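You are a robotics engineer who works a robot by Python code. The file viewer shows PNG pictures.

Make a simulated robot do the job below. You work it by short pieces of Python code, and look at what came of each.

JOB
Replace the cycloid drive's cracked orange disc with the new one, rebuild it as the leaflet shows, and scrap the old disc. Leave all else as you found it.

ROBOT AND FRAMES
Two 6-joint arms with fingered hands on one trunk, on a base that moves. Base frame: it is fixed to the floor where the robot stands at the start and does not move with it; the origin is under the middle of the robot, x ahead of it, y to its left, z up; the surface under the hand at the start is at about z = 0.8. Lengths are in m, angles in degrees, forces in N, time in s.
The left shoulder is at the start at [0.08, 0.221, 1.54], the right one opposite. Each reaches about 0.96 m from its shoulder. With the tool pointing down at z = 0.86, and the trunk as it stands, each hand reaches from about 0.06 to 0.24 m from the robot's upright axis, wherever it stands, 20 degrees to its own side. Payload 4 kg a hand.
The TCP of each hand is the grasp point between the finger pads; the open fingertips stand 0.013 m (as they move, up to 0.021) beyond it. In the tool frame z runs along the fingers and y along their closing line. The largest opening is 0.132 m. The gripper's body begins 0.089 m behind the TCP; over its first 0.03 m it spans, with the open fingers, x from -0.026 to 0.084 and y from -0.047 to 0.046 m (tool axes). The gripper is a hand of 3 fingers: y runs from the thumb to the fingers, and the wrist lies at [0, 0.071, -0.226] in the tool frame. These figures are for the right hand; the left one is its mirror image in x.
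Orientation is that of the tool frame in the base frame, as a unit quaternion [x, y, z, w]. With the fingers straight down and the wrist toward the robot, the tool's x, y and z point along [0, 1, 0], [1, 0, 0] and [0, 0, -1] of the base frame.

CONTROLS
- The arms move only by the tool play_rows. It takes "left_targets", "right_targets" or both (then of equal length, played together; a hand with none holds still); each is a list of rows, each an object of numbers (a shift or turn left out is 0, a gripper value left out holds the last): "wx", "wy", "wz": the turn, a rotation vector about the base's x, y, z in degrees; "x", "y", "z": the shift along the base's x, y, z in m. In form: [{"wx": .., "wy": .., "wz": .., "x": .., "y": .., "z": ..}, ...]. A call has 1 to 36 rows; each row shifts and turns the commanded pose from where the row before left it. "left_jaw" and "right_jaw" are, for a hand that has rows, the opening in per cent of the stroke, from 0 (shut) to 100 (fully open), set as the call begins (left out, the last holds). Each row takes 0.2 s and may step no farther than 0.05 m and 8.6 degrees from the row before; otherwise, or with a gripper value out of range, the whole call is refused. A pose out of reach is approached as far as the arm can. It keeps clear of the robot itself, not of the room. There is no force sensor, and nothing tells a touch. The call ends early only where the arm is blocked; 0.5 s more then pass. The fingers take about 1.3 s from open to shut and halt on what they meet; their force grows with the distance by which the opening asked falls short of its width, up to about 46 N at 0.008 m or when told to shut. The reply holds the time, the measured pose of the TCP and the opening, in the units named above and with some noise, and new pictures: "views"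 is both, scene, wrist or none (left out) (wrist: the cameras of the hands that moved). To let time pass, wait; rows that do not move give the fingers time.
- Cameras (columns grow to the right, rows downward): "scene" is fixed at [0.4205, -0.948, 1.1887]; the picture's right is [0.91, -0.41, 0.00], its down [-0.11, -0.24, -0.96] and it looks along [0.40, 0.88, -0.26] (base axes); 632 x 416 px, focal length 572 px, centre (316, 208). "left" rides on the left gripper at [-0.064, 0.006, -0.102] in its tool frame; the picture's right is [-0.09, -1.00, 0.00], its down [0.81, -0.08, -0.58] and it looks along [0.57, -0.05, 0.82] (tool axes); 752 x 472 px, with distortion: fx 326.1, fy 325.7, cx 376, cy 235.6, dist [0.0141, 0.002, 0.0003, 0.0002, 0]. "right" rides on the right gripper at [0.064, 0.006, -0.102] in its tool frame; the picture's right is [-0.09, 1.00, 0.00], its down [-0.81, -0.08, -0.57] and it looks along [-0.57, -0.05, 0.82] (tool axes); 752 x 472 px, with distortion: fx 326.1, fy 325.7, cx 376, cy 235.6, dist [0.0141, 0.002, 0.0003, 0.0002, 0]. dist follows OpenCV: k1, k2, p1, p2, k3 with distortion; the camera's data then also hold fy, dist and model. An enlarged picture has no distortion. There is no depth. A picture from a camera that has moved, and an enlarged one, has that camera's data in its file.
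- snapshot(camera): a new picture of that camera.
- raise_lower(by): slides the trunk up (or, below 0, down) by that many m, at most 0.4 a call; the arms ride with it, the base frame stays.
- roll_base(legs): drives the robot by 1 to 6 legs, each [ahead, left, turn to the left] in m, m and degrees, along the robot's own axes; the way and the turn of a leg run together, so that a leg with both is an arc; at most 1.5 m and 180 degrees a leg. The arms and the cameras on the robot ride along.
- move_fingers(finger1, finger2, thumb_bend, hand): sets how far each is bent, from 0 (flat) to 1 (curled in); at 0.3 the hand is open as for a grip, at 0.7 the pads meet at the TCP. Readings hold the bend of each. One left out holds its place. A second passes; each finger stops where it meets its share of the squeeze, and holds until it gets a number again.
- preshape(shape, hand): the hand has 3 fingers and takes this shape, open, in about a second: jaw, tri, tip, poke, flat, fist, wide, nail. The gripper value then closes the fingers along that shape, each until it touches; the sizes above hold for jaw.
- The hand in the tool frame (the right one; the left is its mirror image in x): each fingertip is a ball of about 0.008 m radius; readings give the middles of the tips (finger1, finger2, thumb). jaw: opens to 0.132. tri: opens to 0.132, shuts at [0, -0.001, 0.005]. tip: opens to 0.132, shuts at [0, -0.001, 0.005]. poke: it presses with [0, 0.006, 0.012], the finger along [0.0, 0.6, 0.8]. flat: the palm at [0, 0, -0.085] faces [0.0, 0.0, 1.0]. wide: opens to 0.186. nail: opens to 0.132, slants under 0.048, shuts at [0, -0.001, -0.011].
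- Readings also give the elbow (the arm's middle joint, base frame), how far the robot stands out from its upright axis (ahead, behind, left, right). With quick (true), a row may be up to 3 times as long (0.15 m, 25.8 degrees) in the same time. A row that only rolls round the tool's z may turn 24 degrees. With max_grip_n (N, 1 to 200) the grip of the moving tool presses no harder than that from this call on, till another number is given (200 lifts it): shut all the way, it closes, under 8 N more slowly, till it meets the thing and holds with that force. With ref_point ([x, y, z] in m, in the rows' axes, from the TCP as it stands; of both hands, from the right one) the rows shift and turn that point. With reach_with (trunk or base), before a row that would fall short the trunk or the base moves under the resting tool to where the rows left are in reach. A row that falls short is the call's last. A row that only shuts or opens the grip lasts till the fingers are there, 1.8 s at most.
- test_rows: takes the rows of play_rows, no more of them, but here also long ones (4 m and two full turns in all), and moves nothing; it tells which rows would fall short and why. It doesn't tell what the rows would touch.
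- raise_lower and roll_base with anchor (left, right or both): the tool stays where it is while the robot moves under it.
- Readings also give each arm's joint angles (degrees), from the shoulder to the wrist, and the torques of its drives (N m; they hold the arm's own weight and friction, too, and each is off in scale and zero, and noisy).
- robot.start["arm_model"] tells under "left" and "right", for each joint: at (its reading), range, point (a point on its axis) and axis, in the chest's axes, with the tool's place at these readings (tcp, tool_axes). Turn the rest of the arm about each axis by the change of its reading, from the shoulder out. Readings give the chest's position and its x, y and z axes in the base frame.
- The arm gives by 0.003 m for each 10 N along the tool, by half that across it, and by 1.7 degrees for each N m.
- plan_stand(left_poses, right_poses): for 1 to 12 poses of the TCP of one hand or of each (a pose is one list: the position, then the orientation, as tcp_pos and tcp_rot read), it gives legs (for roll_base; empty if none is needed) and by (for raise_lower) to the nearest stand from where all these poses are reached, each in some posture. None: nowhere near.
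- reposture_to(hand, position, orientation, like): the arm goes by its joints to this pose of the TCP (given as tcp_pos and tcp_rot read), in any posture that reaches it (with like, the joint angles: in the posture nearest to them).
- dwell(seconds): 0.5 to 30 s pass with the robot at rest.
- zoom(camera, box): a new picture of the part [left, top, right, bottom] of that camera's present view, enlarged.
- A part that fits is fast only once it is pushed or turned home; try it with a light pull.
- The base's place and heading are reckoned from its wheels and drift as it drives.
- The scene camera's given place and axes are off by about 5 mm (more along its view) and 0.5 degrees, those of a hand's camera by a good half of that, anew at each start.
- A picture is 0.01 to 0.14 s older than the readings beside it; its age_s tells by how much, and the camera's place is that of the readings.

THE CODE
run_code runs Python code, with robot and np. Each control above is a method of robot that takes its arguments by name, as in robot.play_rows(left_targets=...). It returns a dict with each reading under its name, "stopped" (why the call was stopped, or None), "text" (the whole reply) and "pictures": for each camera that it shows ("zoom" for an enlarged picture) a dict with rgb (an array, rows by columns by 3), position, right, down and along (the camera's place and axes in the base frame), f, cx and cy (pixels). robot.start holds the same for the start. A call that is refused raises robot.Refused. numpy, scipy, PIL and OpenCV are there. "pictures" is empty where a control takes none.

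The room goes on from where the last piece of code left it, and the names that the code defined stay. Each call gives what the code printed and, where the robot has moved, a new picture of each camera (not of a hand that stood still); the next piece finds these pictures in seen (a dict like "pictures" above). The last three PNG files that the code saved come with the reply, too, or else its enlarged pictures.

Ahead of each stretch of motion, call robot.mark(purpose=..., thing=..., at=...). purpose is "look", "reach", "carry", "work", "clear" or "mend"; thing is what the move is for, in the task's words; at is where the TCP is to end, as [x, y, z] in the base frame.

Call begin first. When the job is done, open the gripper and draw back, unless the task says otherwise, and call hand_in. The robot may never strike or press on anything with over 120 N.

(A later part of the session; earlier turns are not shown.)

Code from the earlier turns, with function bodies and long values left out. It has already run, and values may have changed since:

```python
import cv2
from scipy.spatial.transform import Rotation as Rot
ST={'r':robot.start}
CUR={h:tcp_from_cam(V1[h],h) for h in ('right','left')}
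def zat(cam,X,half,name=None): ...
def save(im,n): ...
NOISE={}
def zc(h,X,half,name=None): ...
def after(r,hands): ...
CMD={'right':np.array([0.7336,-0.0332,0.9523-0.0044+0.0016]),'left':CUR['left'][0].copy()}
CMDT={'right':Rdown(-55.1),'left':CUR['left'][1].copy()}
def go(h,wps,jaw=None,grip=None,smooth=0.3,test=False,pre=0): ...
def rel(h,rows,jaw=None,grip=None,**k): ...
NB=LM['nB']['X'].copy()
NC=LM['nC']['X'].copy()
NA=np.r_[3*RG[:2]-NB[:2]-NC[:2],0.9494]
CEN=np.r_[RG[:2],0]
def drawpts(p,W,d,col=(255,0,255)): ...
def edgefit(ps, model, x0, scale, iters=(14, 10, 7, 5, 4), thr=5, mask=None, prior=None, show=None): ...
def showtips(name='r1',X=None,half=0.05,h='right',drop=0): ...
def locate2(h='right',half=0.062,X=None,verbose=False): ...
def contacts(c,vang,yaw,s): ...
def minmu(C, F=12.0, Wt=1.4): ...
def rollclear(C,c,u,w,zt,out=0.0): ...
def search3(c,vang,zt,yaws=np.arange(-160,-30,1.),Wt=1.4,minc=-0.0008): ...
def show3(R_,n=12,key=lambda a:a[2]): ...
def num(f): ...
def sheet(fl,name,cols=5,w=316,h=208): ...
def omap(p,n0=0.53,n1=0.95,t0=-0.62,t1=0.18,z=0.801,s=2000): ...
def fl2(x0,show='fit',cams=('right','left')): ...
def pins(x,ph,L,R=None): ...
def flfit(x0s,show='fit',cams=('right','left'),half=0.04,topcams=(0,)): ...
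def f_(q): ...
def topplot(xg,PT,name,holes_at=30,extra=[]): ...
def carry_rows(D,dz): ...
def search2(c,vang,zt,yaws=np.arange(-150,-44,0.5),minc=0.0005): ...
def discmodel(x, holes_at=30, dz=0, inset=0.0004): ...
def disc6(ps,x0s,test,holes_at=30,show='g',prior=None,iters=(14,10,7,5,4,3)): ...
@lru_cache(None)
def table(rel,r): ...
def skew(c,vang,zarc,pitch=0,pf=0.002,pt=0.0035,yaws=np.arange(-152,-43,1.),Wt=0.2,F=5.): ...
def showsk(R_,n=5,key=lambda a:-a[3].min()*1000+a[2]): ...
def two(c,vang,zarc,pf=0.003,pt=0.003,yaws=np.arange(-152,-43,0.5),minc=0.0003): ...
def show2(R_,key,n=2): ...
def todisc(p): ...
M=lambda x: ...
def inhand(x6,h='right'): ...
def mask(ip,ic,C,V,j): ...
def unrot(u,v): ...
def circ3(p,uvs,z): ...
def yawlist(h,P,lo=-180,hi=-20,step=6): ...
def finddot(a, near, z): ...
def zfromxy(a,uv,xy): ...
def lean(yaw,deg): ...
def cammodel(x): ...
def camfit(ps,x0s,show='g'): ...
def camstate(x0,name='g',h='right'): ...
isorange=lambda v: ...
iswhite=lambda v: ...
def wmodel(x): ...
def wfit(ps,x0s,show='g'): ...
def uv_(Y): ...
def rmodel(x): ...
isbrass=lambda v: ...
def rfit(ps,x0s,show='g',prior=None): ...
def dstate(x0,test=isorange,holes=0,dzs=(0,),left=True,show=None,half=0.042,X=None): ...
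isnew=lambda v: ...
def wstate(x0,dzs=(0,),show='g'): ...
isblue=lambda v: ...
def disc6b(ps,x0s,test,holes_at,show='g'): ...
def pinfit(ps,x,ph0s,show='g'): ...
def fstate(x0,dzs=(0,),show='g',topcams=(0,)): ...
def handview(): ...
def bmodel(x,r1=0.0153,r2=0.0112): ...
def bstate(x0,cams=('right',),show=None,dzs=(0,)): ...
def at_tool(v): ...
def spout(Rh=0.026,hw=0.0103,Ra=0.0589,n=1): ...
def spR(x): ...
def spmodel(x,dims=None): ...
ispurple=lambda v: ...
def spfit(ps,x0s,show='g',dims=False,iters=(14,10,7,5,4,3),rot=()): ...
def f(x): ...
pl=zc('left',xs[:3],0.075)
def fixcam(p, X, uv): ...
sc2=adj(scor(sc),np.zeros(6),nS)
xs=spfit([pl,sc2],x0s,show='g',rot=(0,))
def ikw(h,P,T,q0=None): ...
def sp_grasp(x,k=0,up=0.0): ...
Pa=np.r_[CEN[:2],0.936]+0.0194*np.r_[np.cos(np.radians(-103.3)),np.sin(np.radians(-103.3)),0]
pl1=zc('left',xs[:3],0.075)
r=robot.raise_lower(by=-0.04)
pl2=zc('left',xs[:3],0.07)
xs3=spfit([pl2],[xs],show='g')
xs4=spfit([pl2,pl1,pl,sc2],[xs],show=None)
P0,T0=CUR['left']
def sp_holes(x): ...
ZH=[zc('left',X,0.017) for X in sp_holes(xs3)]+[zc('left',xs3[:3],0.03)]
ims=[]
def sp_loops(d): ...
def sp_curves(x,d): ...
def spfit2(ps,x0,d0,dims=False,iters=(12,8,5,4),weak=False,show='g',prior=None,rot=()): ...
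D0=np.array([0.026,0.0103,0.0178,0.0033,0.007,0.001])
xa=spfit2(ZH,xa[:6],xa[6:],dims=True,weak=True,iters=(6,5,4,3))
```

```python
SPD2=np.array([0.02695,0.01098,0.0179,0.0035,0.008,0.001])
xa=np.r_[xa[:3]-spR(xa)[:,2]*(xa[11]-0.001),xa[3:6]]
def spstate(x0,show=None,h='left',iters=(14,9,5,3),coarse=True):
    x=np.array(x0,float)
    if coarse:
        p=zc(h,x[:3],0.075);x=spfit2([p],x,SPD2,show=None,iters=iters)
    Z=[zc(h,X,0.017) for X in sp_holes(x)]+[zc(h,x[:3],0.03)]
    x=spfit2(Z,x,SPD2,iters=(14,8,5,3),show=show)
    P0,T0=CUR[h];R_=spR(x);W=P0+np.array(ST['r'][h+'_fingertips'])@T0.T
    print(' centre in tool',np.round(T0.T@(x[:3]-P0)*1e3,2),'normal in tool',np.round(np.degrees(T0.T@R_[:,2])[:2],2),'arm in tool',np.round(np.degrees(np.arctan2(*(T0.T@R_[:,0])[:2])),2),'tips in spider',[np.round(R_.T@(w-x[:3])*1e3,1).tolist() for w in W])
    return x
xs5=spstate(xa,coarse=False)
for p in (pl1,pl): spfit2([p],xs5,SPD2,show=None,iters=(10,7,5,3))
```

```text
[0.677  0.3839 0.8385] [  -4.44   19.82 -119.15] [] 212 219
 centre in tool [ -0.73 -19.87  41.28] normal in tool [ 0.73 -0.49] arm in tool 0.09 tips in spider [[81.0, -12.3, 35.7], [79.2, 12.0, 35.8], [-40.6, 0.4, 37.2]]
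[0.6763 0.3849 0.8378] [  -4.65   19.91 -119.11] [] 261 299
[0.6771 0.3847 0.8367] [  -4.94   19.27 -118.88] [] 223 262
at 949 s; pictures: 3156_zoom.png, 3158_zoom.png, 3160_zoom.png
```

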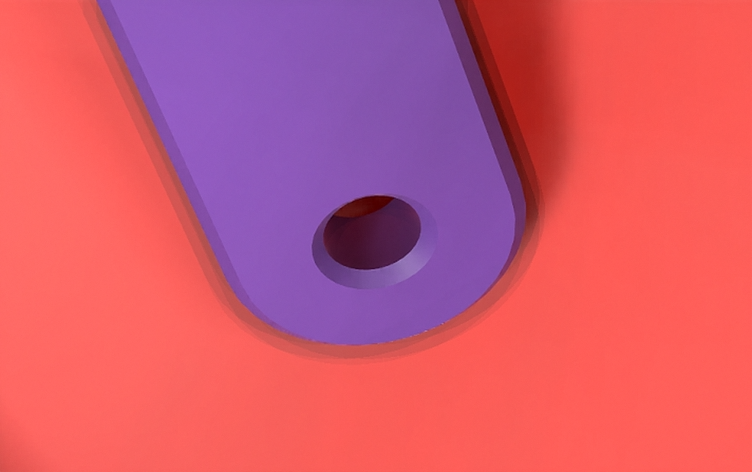

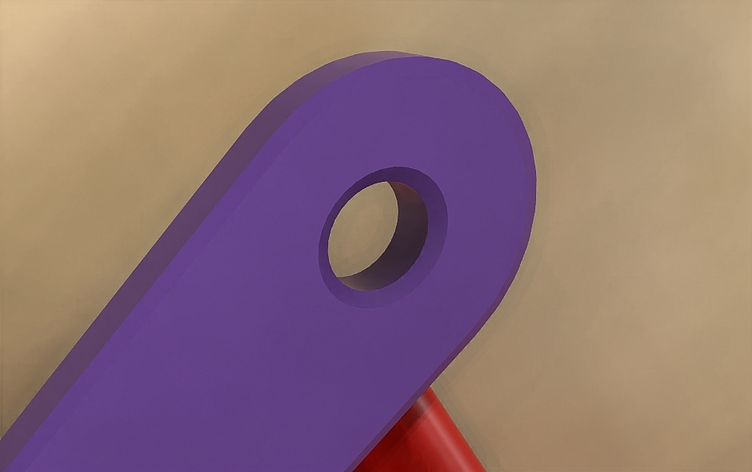

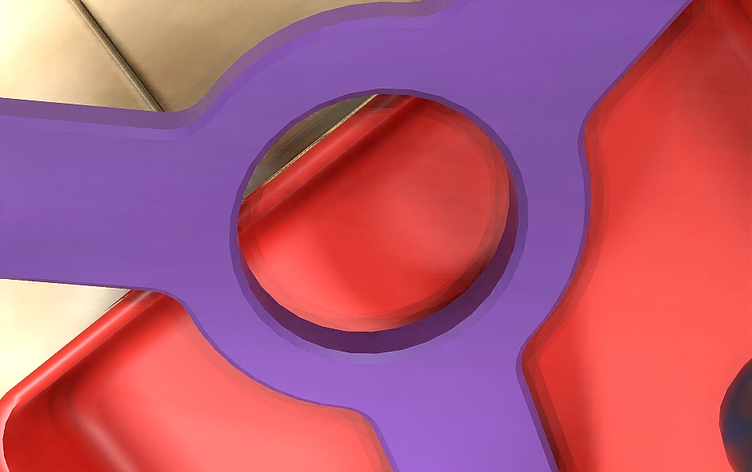

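```python
P0,T0=CUR['left']
d=T0@np.array([-0.0007,-0.0008,0.0405])
w=Rot.from_matrix(sp_grasp(xs5)[1]@T0.T).as_rotvec(degrees=True);print(w)
Tn=Rot.from_rotvec(w*0.7,degrees=True).as_matrix()@CMDT['left']
go('left',[(CMD['left']+d,Tn,0.05)])
xs6=spstate(xs5,show='g')
W,a=showtips('g1',X=CUR['left'][0],half=0.06,h='left')
```

```text
[-0.048   0.883   0.0407]
  t=950.7 [0.6693 0.3697 0.843 ] [0.6702, 0.3693, 0.8429] yaw -117.4 open 0.104 bend [0.39, 0.39, 0.39]
[0.6772 0.3861 0.8374] [  -4.76   19.84 -119.14] [] 241 282
[0.6771 0.386  0.8374] [  -4.54   19.89 -119.13] [] 204 207
 centre in tool [ -0.22 -18.92   1.38] normal in tool [ 0.16 -0.03] arm in tool 0.09 tips in spider [[79.7, -12.3, -3.4], [77.9, 12.0, -3.6], [-41.9, 0.4, -3.0]]
at 951 s; pictures: scene, left, g.png, g1.png
```

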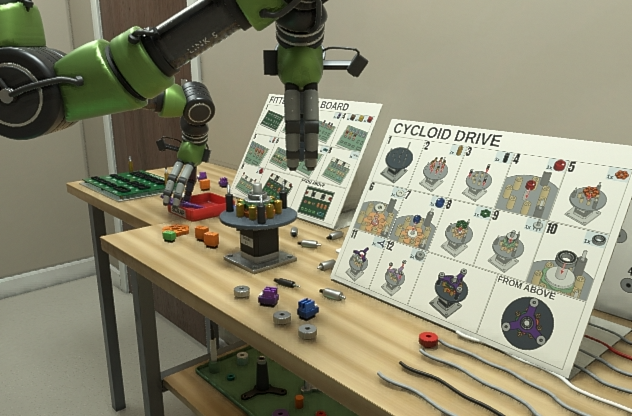

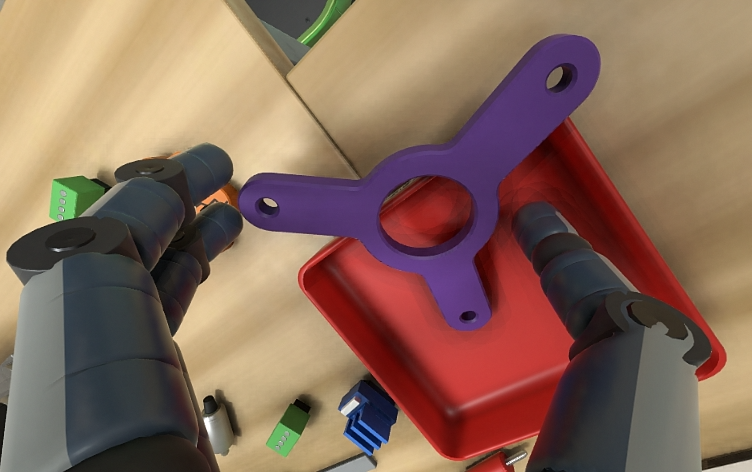

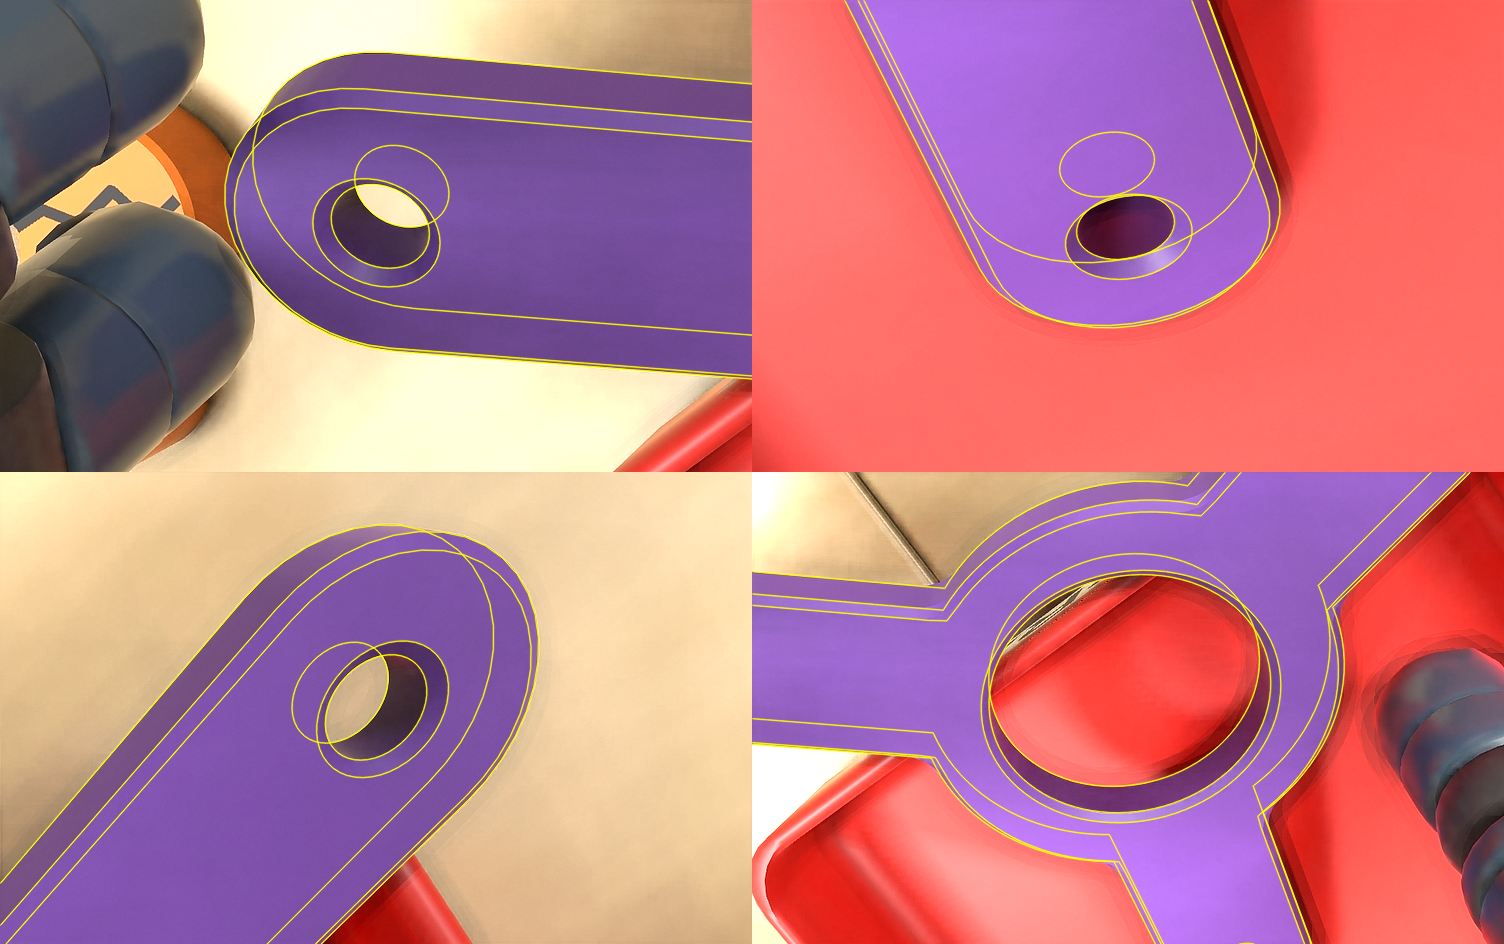

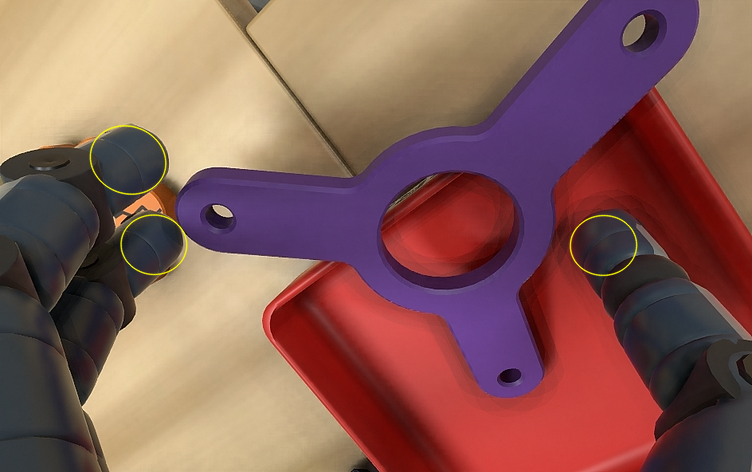

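```python
d=CUR['left'][1]@np.array([0,0.0003,0.0007])
rel('left',[dict(x=d[0],y=d[1],z=d[2]),{}],jaw=0.070,grip=3)
print(ST['r']['left_fingertips'],ST['r']['left_joint torques'])
xs7=spstate(xs6,show='g')
```

```text
t=951.7 [0.6661 0.3695 0.8415] [0.6682, 0.3711, 0.8412] yaw -117.4 open 0.0881 bend [0.43, 0.43, 0.44]
[[-0.0124, 0.053, 0.0053], [0.0121, 0.0534, 0.0047], [0.0001, -0.0529, 0.004]] [1.37, 14.6, 1.69, 6.11, -0.48, 0.17, -0.38]
[0.6747 0.3865 0.8371] [  -4.04   19.68 -120.54] [] 244 282
[0.6747 0.3865 0.8371] [  -3.99   19.74 -120.53] [] 202 209
 centre in tool [ -0.21 -19.55  -0.17] normal in tool [0.4  0.55] arm in tool -1.25 tips in spider [[72.8, -10.6, -4.9], [72.7, 13.9, -4.1], [-33.3, -0.4, -4.5]]
at 952 s; pictures: scene, left, g.png
```

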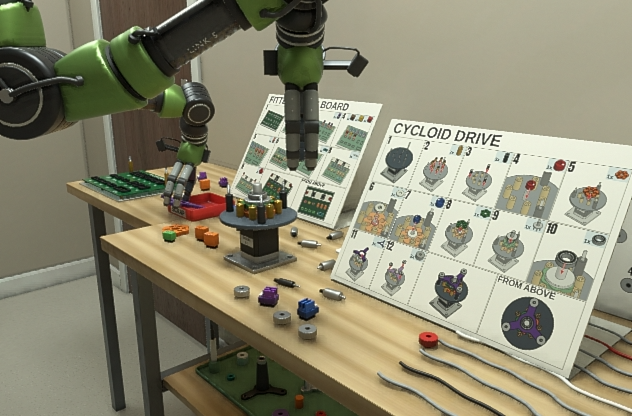

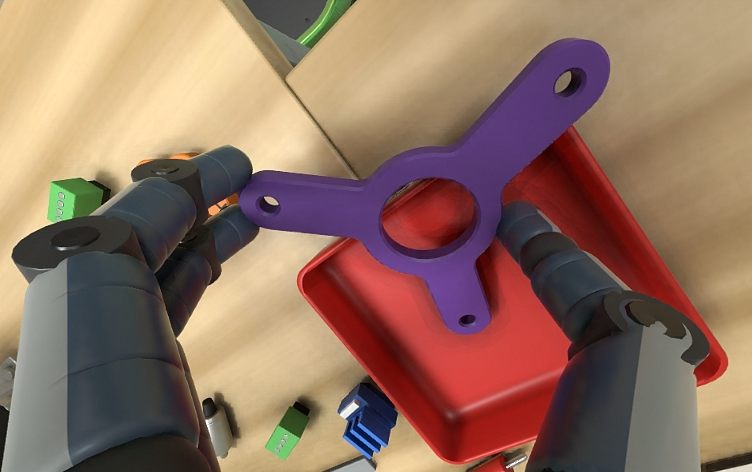

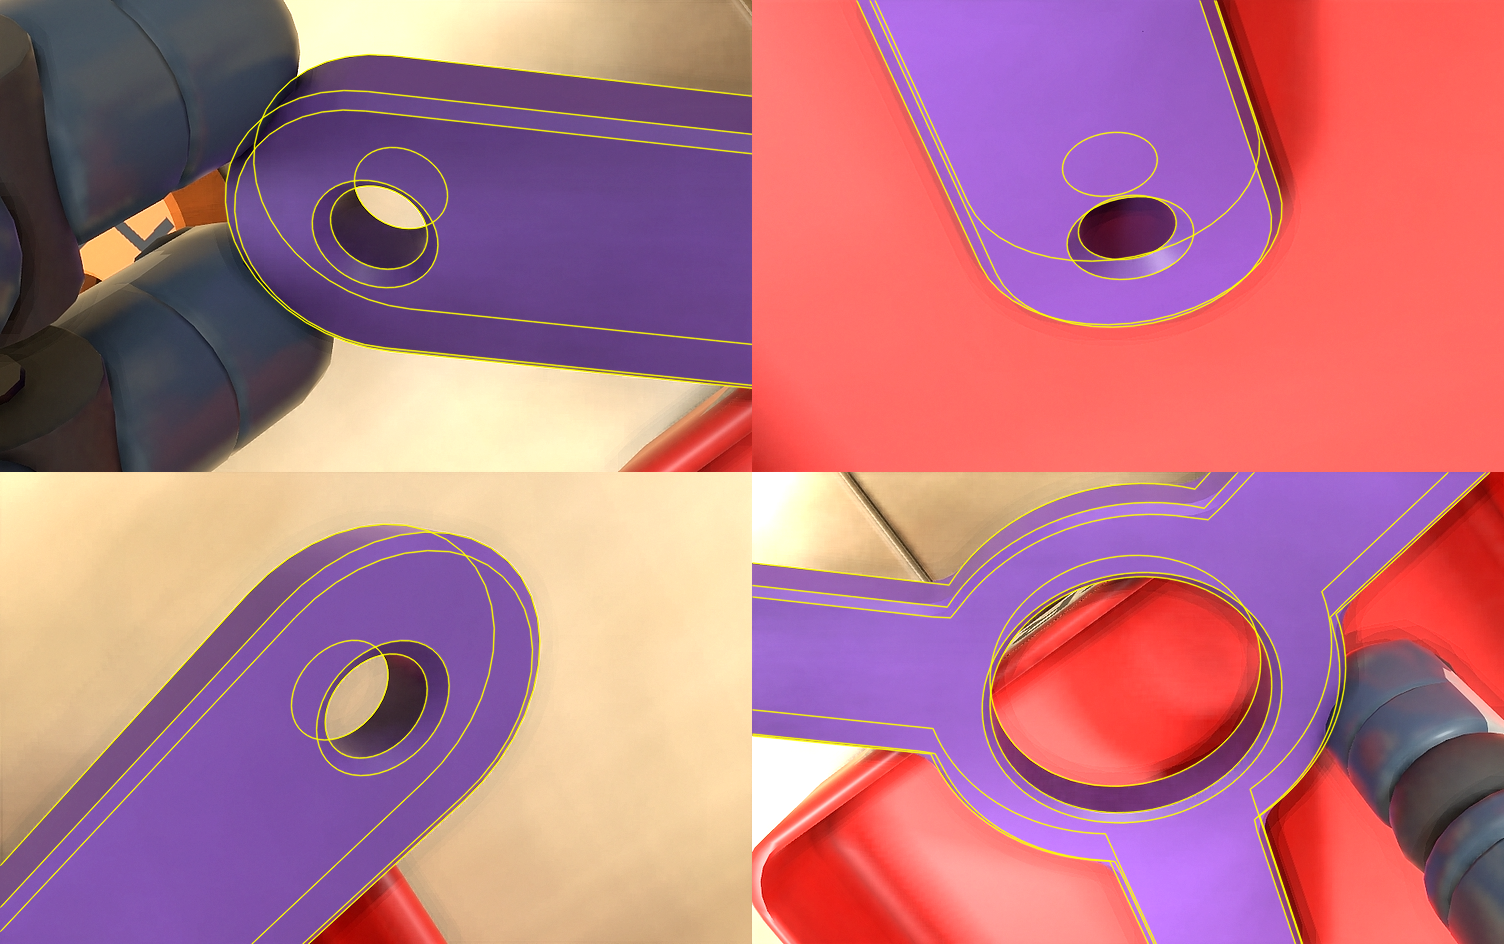

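```python
def sp_in_hand(x,h='left'):
    P0,T0=CUR[h];return T0.T@(x[:3]-P0),T0.T@spR(x)
def sp_from_hand(ih,h='left'):
    P0,T0=CUR[h];R_=T0@ih[1];n=R_[:,2];ax=np.cross([0,0,1.],n);s=np.linalg.norm(ax);rv=ax/max(s,1e-9)*np.arctan2(s,n[2])
    Rz=Rot.from_rotvec(rv).as_matrix().T@R_
    return np.r_[P0+T0@ih[0],rv[:2],np.arctan2(Rz[1,0],Rz[0,0])]
IH=sp_in_hand(xs7)
robot.mark(purpose='carry',thing='purple spider',at=[float(v) for v in Pa])
go('left',[(CMD['left']+[0,0,0.015],None,0.025)])
xs8=spstate(sp_from_hand(IH),show='g')
print(ST['r']['left_fingertips'])
```

```text
t=953.3 [0.6668 0.369  0.8573] [0.6694, 0.3688, 0.8556] yaw -117.4 open 0.088 bend [0.43, 0.43, 0.44]
[0.6755 0.386  0.8529] [  -3.93   19.88 -120.63] [] 253 288
[0.6754 0.3859 0.8529] [  -3.78   19.96 -120.64] [] 215 222
 centre in tool [ -0.19 -19.53  -0.14] normal in tool [0.66 0.54] arm in tool -1.26 tips in spider [[72.8, -10.6, -4.9], [72.7, 13.9, -4.0], [-33.3, -0.4, -4.4]]
[[-0.0124, 0.053, 0.0053], [0.0121, 0.0534, 0.0047], [0.0001, -0.0529, 0.004]]
at 953 s; pictures: scene, left, g.png
```

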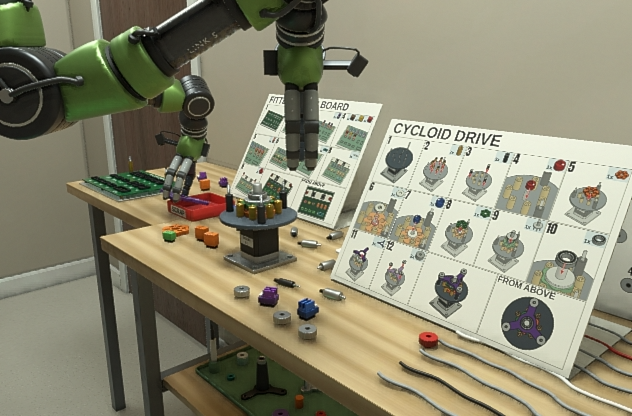

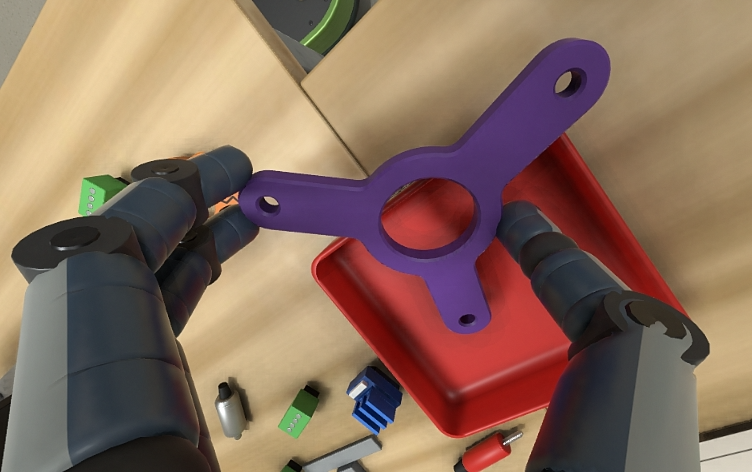

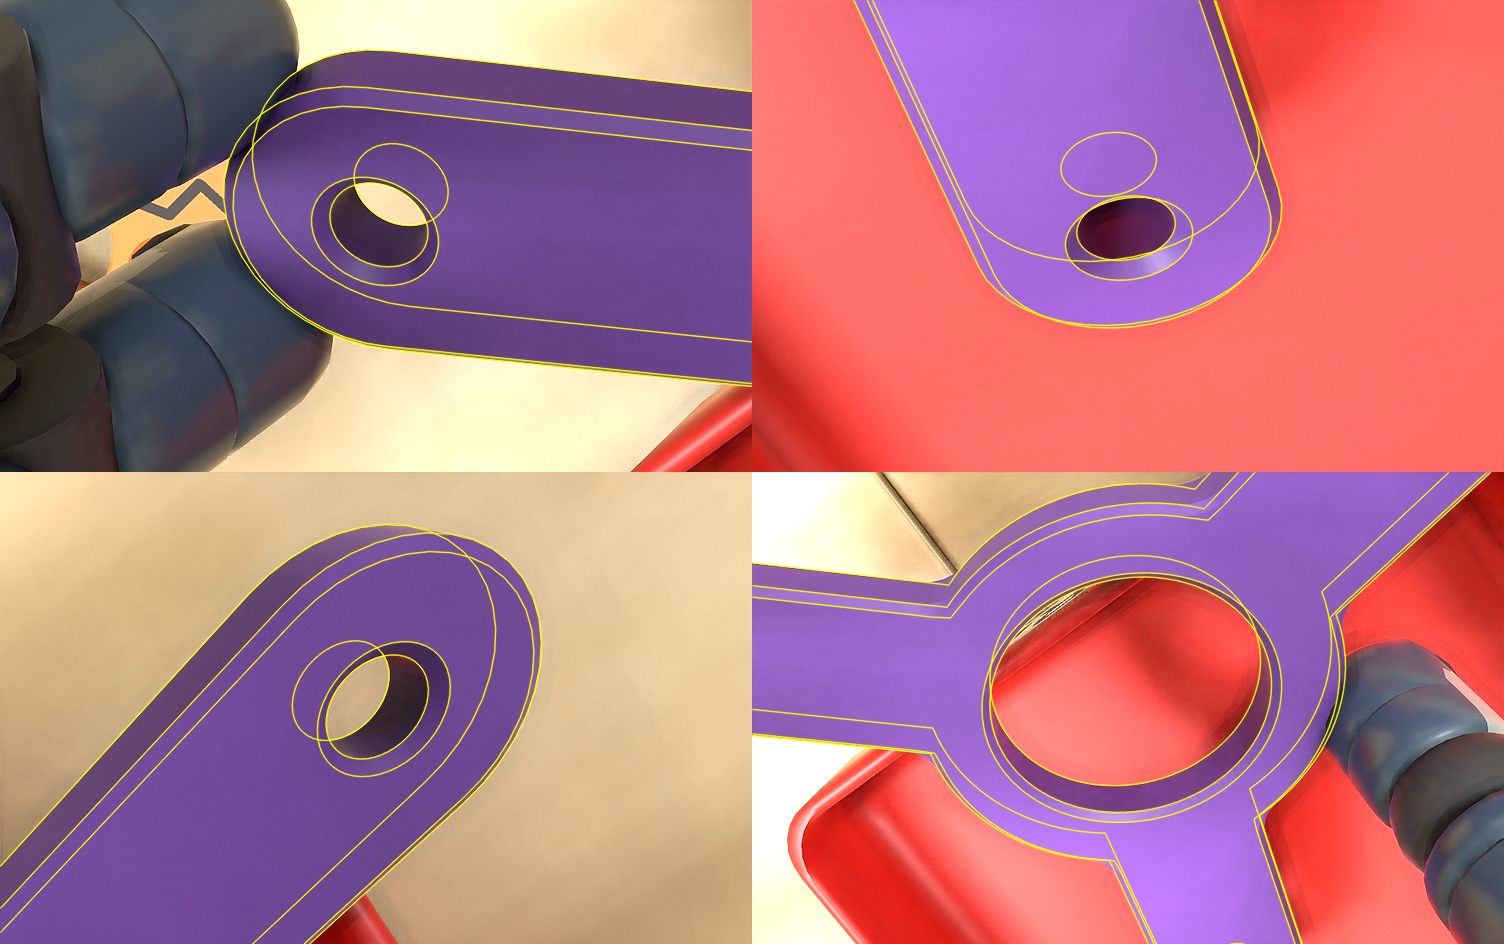

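```python
IH=sp_in_hand(xs8)
def sp_hand_for(z,c=None,hd=-103.3):
    T=Rot.from_euler('z',hd,degrees=True).as_matrix()@IH[1].T
    return np.r_[(CEN if c is None else c)[:2],z]-T@IH[0],T
Ph,Th=sp_hand_for(0.970)
wps=[(CMD['left']+[0.003,-0.005,0.04],None,0.09),(np.array([0.70,0.24,0.98]),Th,0.13),(Ph+[-0.005,0.03,0.014],Th,0.14),(Ph,Th,0.06)]
t=go('left',wps,test=True,smooth=0.5);print(t)
if 'short' not in t:
    go('left',wps,smooth=0.5)
    pr=locate2('right');print(ST['loc'],NOISE['right'])
    pL=locate2('left');print(ST['loc'],NOISE['left'])
    xs9=spstate(sp_from_hand(IH),show='g')
    print(ST['r']['left_joint angles'],ST['r']['chest position'])
```

```text
22 every row is in reach
every row is in reach
left fingertips at the last pose, as now bent (base frame): [[0.719, -0.049, 0.964], [0.743, -0.054, 0.965], [0.753, 0.052, 0.964]]
  t=958.9 [ 0.7426 -0.0005  0.9689] [0.7431, -0.001, 0.9686] yaw -102.0 open 0.0878 bend [0.43, 0.43, 0.44]
('r0 r1 r5 r6 sA', [0.9, 1.0, 1.0]) [ 0.0008  0.0004 -0.0017 -0.0003 -0.0002  0.    ]
('r0 r1 r3 r4 r5 p0 p1 p3 p4 p5', [1.2, 1.3, 2.0]) [0.0013 0.0005 0.0004 0.0001 0.0001 0.0002]
[0.748  0.0192 0.9691] [  -0.18    0.13 -103.4 ] [] 228 248
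[0.7479 0.0191 0.9692] [  -0.11    0.21 -103.37] [] 269 283
 centre in tool [ -0.03 -19.5   -0.07] normal in tool [0.71 0.52] arm in tool -1.34 tips in spider [[72.8, -10.6, -4.9], [72.6, 13.9, -3.9], [-33.4, -0.6, -4.4]]
[-46.2, 43.3, 0.0, 43.8, -36.9, -101.1, -70.1] [0.1795, 0.0549, 1.4992]
at 959 s; pictures: scene, left, g.png
```

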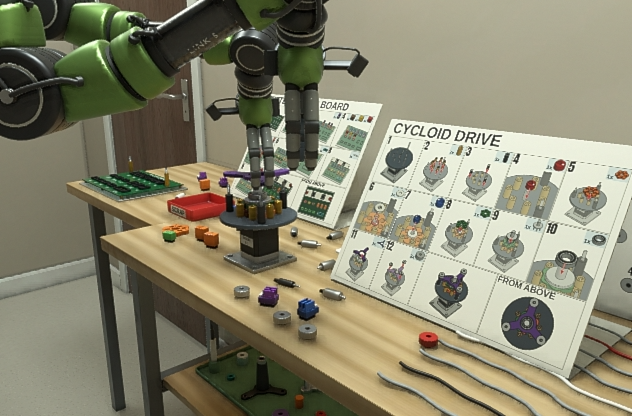

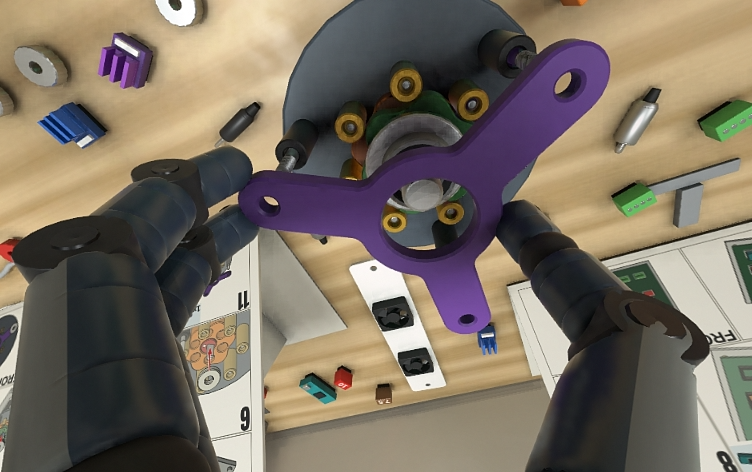

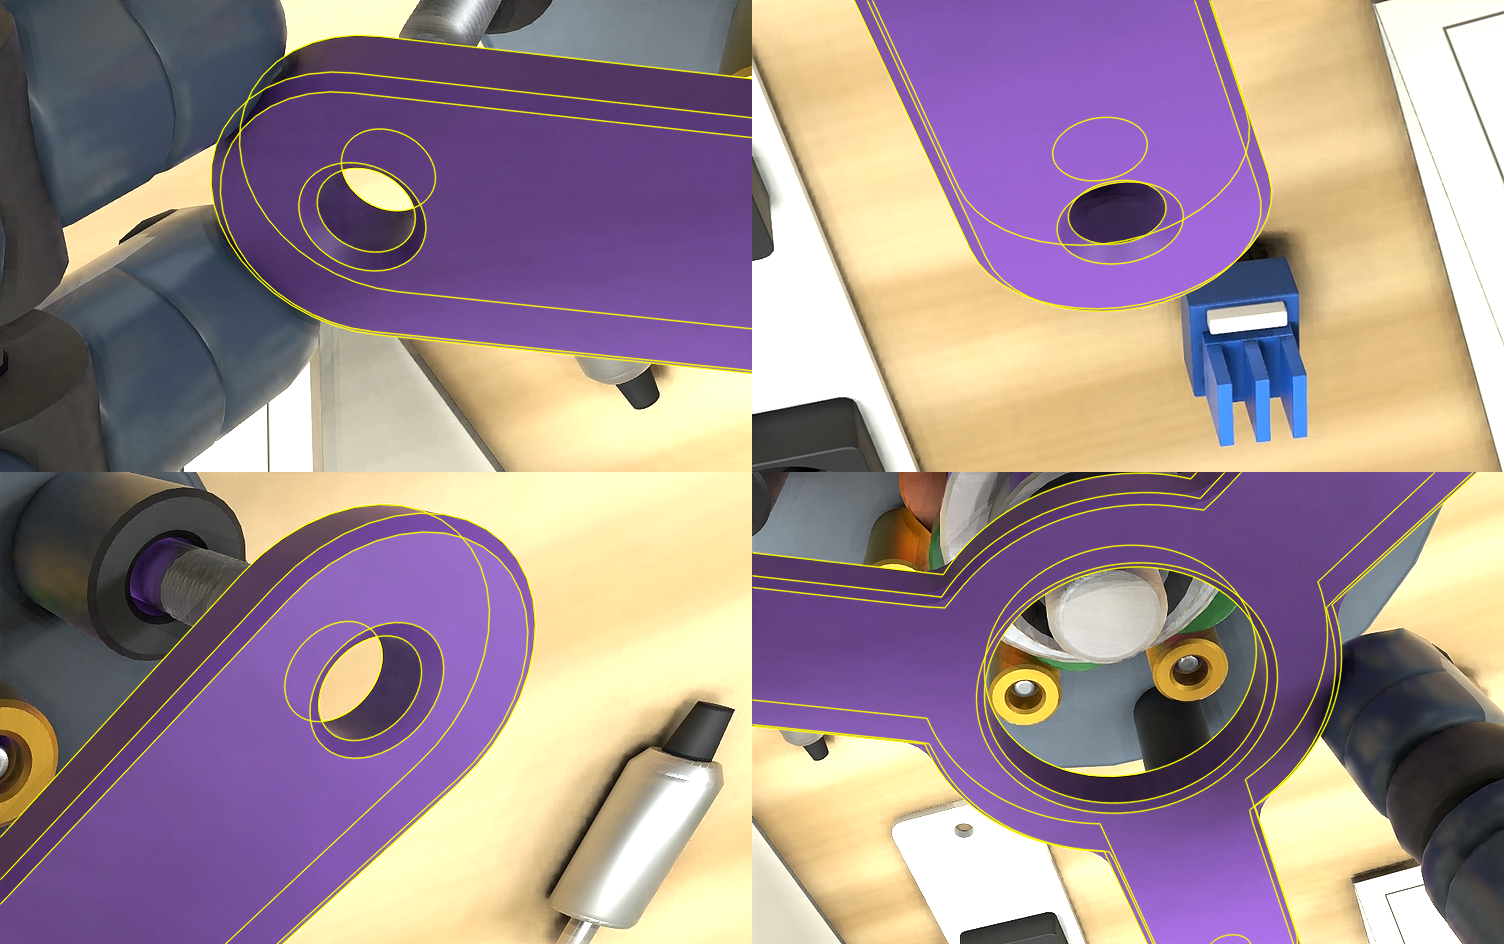

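```python
def sp_step(x,z,c=None,hd=-103.3,k=1.0,speed=0.03):
    c=CEN if c is None else c
    d=np.r_[(np.array(c[:2])-x[:2])*k,z-x[2]];w=np.r_[-np.degrees(x[3:5])*0.7,(hd-np.degrees(x[5]))*0.8]
    R_=Rot.from_rotvec(w,degrees=True).as_matrix();rr=CUR['left'][0]-x[:3]
    return go('left',[(CMD['left']+d+R_@rr-rr,R_@CMDT['left'],speed)])
def sp_look(show='g',right=True):
    locate2('left');print(ST['loc'],np.round(NOISE['left']*1e3,1))
    x=spstate(sp_from_hand(IH),show=None)
    print(' holes-studs',np.round((sp_holes(x)-np.array([NA,NB,NC]))[:,:2]*1e3,1).tolist(),np.round(sp_holes(x)[:,2],4),ST['r']['left_joint torques'])
    a=zc('left',np.r_[CEN[:2],0.935],0.07);ims=[a['rgb']]
    if right:
        locate2('right');print(ST['loc'],np.round(NOISE['right']*1e3,1))
        p=zc('right',np.r_[CEN[:2],0.94],0.06);im=np.clip(p['rgb']*1.2,0,255).astype(np.uint8)
        for C_ in sp_curves(x,SPD2)[1::3]: drawpts(p,C_,im,(255,255,0))
        ims.append(im)
    s_=zat('scene',np.r_[CEN[:2],0.94],0.05);save(s_['rgb'],'s1')
    save(np.vstack(ims),show);return x
sp_step(xs9,0.9565)
xs10=sp_look()
```

```text
t=960.0 [ 0.7392 -0.0009  0.9565] [0.741, -0.0013, 0.9573] yaw -102.2 open 0.0878 bend [0.43, 0.43, 0.44]
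('r0 r1 r4 r5 p0 p1 p3 p4 p5', [1.2, 1.4, 3.6]) [2.4 1.  0.1 0.2 0.2 1.5]
[0.7457 0.0194 0.9563] [  -0.22    0.15 -103.43] [] 234 256
[0.7456 0.0193 0.9564] [  -0.22    0.2  -103.43] [] 255 272
 centre in tool [ -0.04 -19.5   -0.06] normal in tool [0.72 0.5 ] arm in tool -1.35 tips in spider [[72.8, -10.6, -4.9], [72.6, 13.9, -4.0], [-33.4, -0.6, -4.3]]
 holes-studs [[-0.3, 0.6], [-0.2, 0.5], [-0.1, 0.7]] [0.9566 0.9561 0.9564] [1.33, 20.69, 2.22, 6.86, -0.63, 0.13, -0.39]
('r0 r1 r5 r6', [0.9, 1.1, 1.3]) [ 0.7  0.3 -1.6 -0.5 -0.3 -0.1]
at 960 s; pictures: scene, left, s1.png, g.png
```

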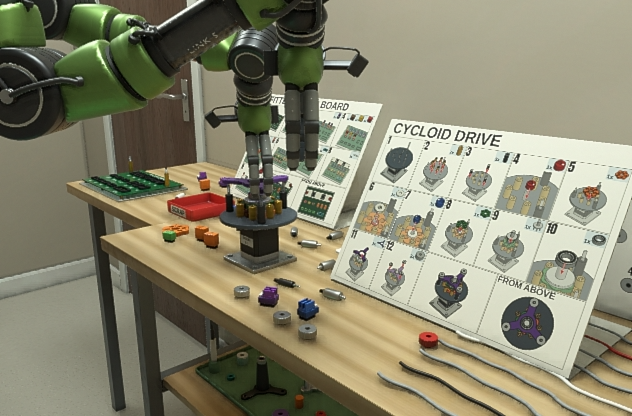

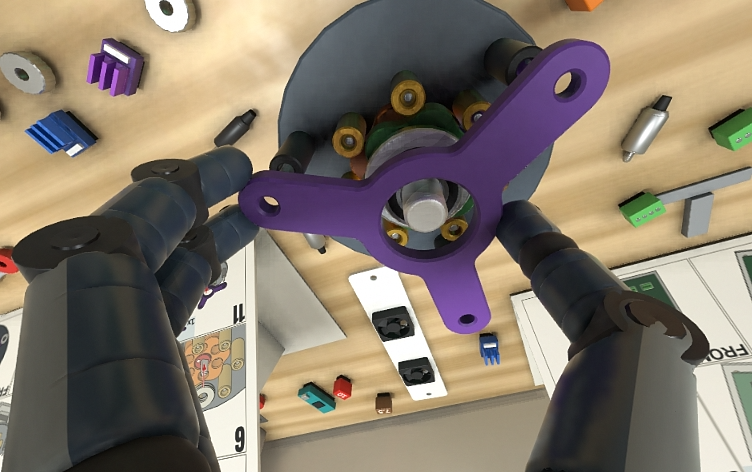

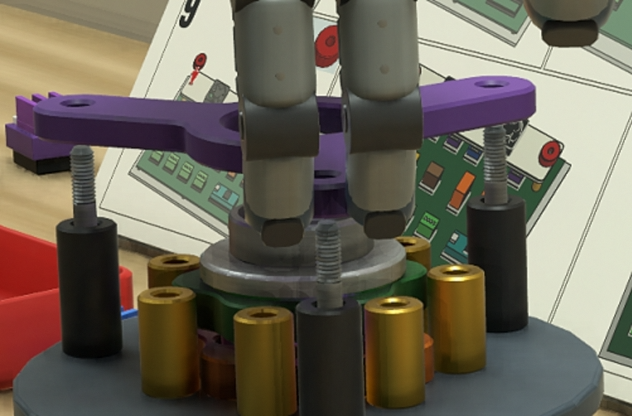

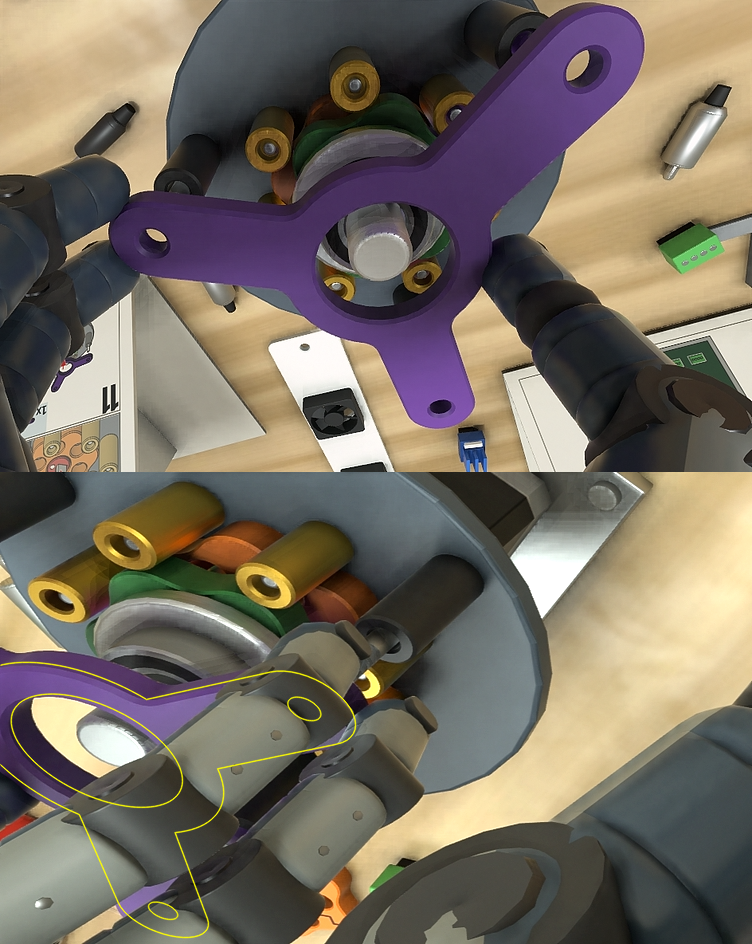

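```python
rel('left',[dict(x=0.0002,y=-0.0006,z=-0.001,wz=0.1),dict(z=-0.002),dict(z=-0.003),dict(z=-0.003),dict(z=-0.003)])
xs11=sp_look()
```

```text
t=961.4 [ 0.7393 -0.002   0.9443] [0.7407, -0.0005, 0.9448] yaw -102.0 open 0.0877 bend [0.43, 0.43, 0.44]
('r4 r5 sA sC p2 p4 p5', [1.7, 2.0, 2.7]) [ 1.5  1.7  1.2 -0.2  0.2 -0.2]
[0.745  0.0188 0.9453] [  -0.12   -0.19 -103.21] [] 207 256
[0.7449 0.0188 0.9453] [  -0.27   -0.16 -103.28] [] 239 266
 centre in tool [  0.04 -19.52  -0.07] normal in tool [0.39 0.48] arm in tool -1.27 tips in spider [[72.8, -10.8, -4.8], [72.7, 13.7, -4.1], [-33.3, -0.7, -4.4]]
 holes-studs [[-0.9, 0.0], [-1.0, 0.0], [-1.0, 0.0]] [0.9456 0.9454 0.945 ] [1.22, 20.94, 1.1, 6.31, -0.41, 0.13, -0.43]
('r0 r1 r4 r6', [1.5, 2.0, 2.4]) [ 0.3  0.3 -1.  -0.8 -0.3 -0.3]
at 961 s; pictures: scene, left, s1.png, g.png
```

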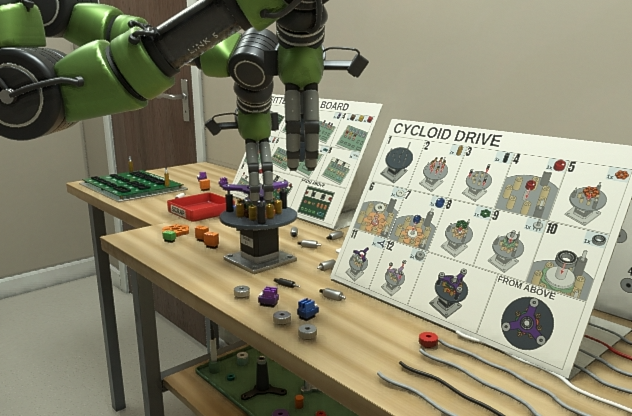

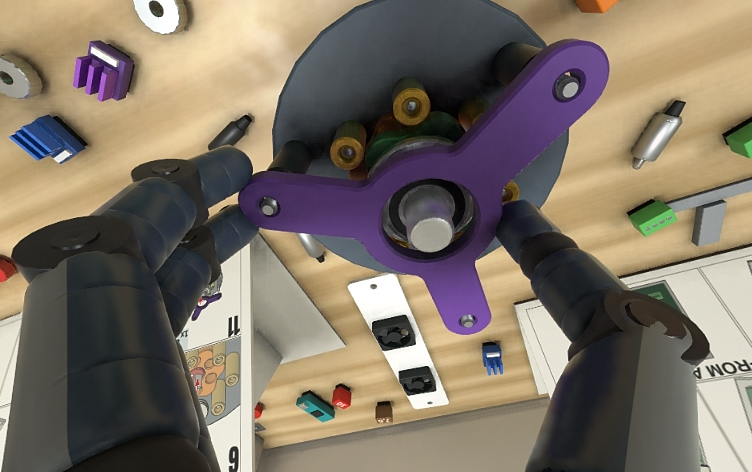

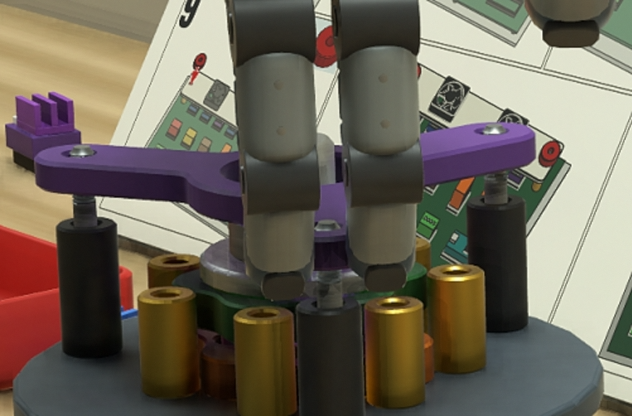

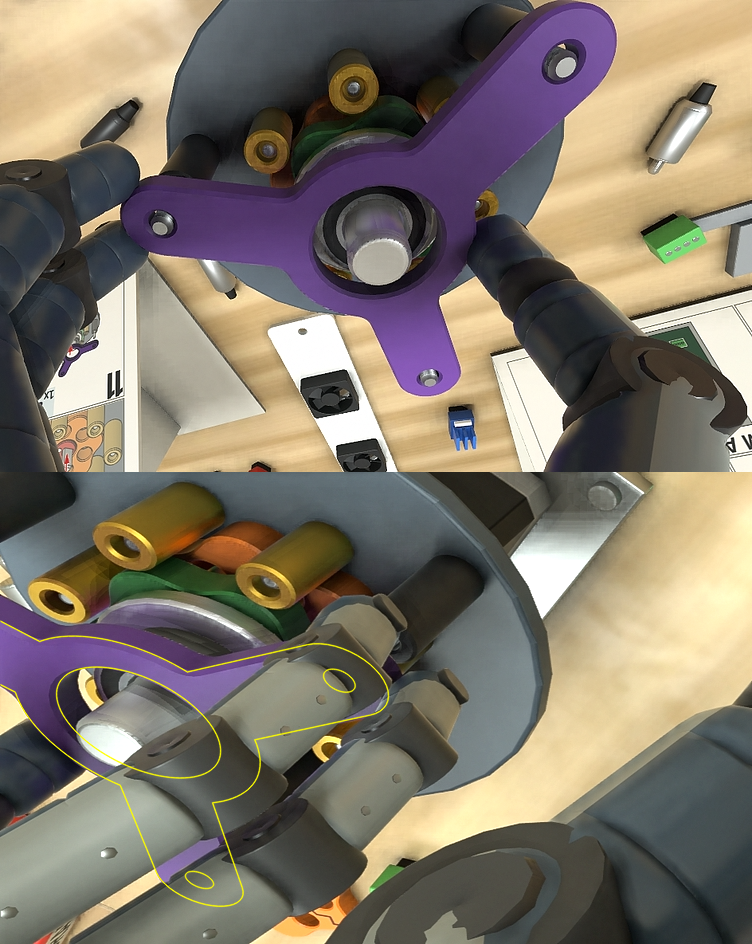

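```python
rel('left',[dict(x=0.0002,z=-0.0015),dict(z=-0.0015),dict(z=-0.0015),dict(z=-0.001),dict(z=-0.001)])
xs12=sp_look()
```

```text
t=962.5 [ 0.7383 -0.0015  0.9396] [0.7413, -0.0002, 0.9393] yaw -102.0 open 0.0877 bend [0.43, 0.43, 0.44]
('r4 r5 sA sC p2 p4 p5', [2.5, 3.5, 3.6]) [ 2.4  0.7 -0.2 -0.3 -0.   0.1]
[0.745  0.0183 0.9394] [   0.08   -0.49 -103.16] [] 192 235
[0.7449 0.0185 0.9394] [  -0.37   -0.56 -103.35] [] 209 237
 centre in tool [  0.04 -19.7   -0.15] normal in tool [-0.08  0.43] arm in tool -1.31 tips in spider [[73.0, -10.8, -4.9], [72.8, 13.7, -4.3], [-34.3, -0.9, -4.4]]
 holes-studs [[-1.0, -0.3], [-0.9, -0.4], [-0.9, -0.3]] [0.9396 0.9398 0.9387] [1.54, 20.28, 1.74, 6.38, -0.34, 0.17, -0.38]
('r0 r1 r4 r6', [1.7, 2.6, 3.7]) [ 0.5  0.  -0.7 -0.9 -0.6 -0. ]
at 963 s; pictures: scene, left, s1.png, g.png
```

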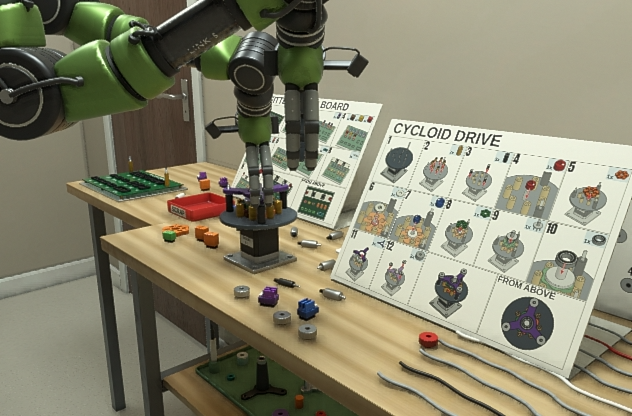

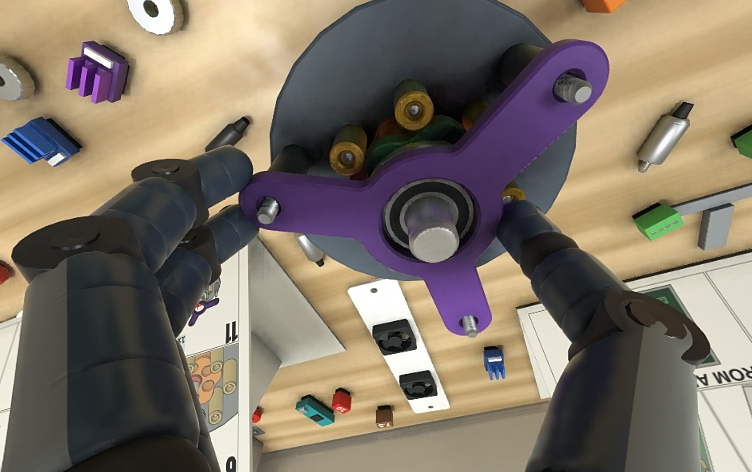

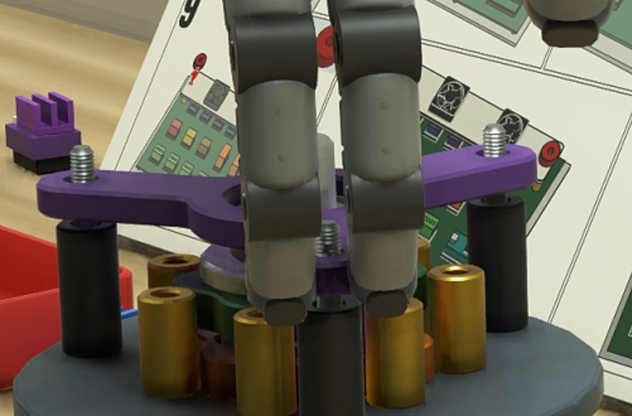

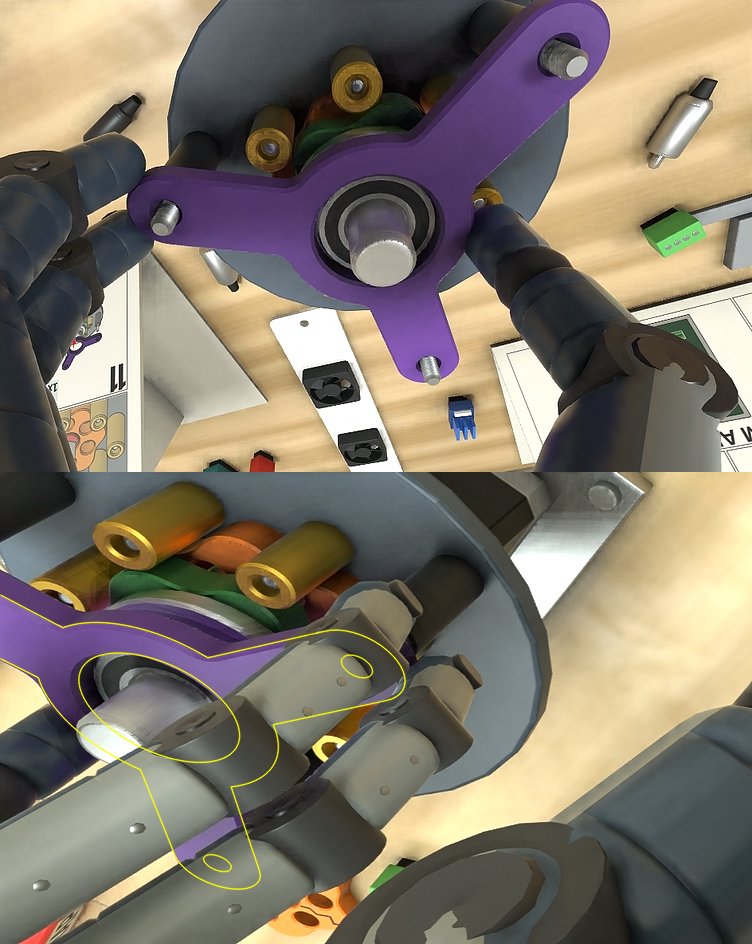

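```python
rel('left',[dict(x=0.0002,z=-0.0015),dict(z=-0.0015),dict(z=-0.001)])
xs13=sp_look()
```

```text
t=963.5 [ 0.74   -0.0021  0.935 ] [0.7403, -0.0001, 0.9347] yaw -102.1 open 0.0876 bend [0.43, 0.43, 0.44]
('r4 r5 sA sC p4 p5', [0.5, 0.7, 1.7]) [ 1.   1.6  0.1  0.1 -0.9  0.8]
[0.7452 0.0183 0.9355] [   1.09    0.11 -103.06] [] 183 218
[0.7451 0.0187 0.9355] [   0.15   -0.04 -103.42] [] 217 238
 centre in tool [  0.02 -19.59  -0.5 ] normal in tool [0.54 0.76] arm in tool -1.37 tips in spider [[72.9, -10.6, -5.0], [72.7, 13.9, -4.1], [-32.9, -1.0, -5.2]]
 holes-studs [[-0.8, -0.0], [-0.7, -0.2], [-0.6, 0.0]] [0.9353 0.9355 0.9355] [1.42, 20.54, 1.26, 6.36, -0.5, 0.26, -0.47]
('r0 r6', [0.9, 1.4, 1.5]) [ 0.5  0.1 -0.3 -0.2 -0.3 -0.2]
at 964 s; pictures: scene, left, s1.png, g.png
```

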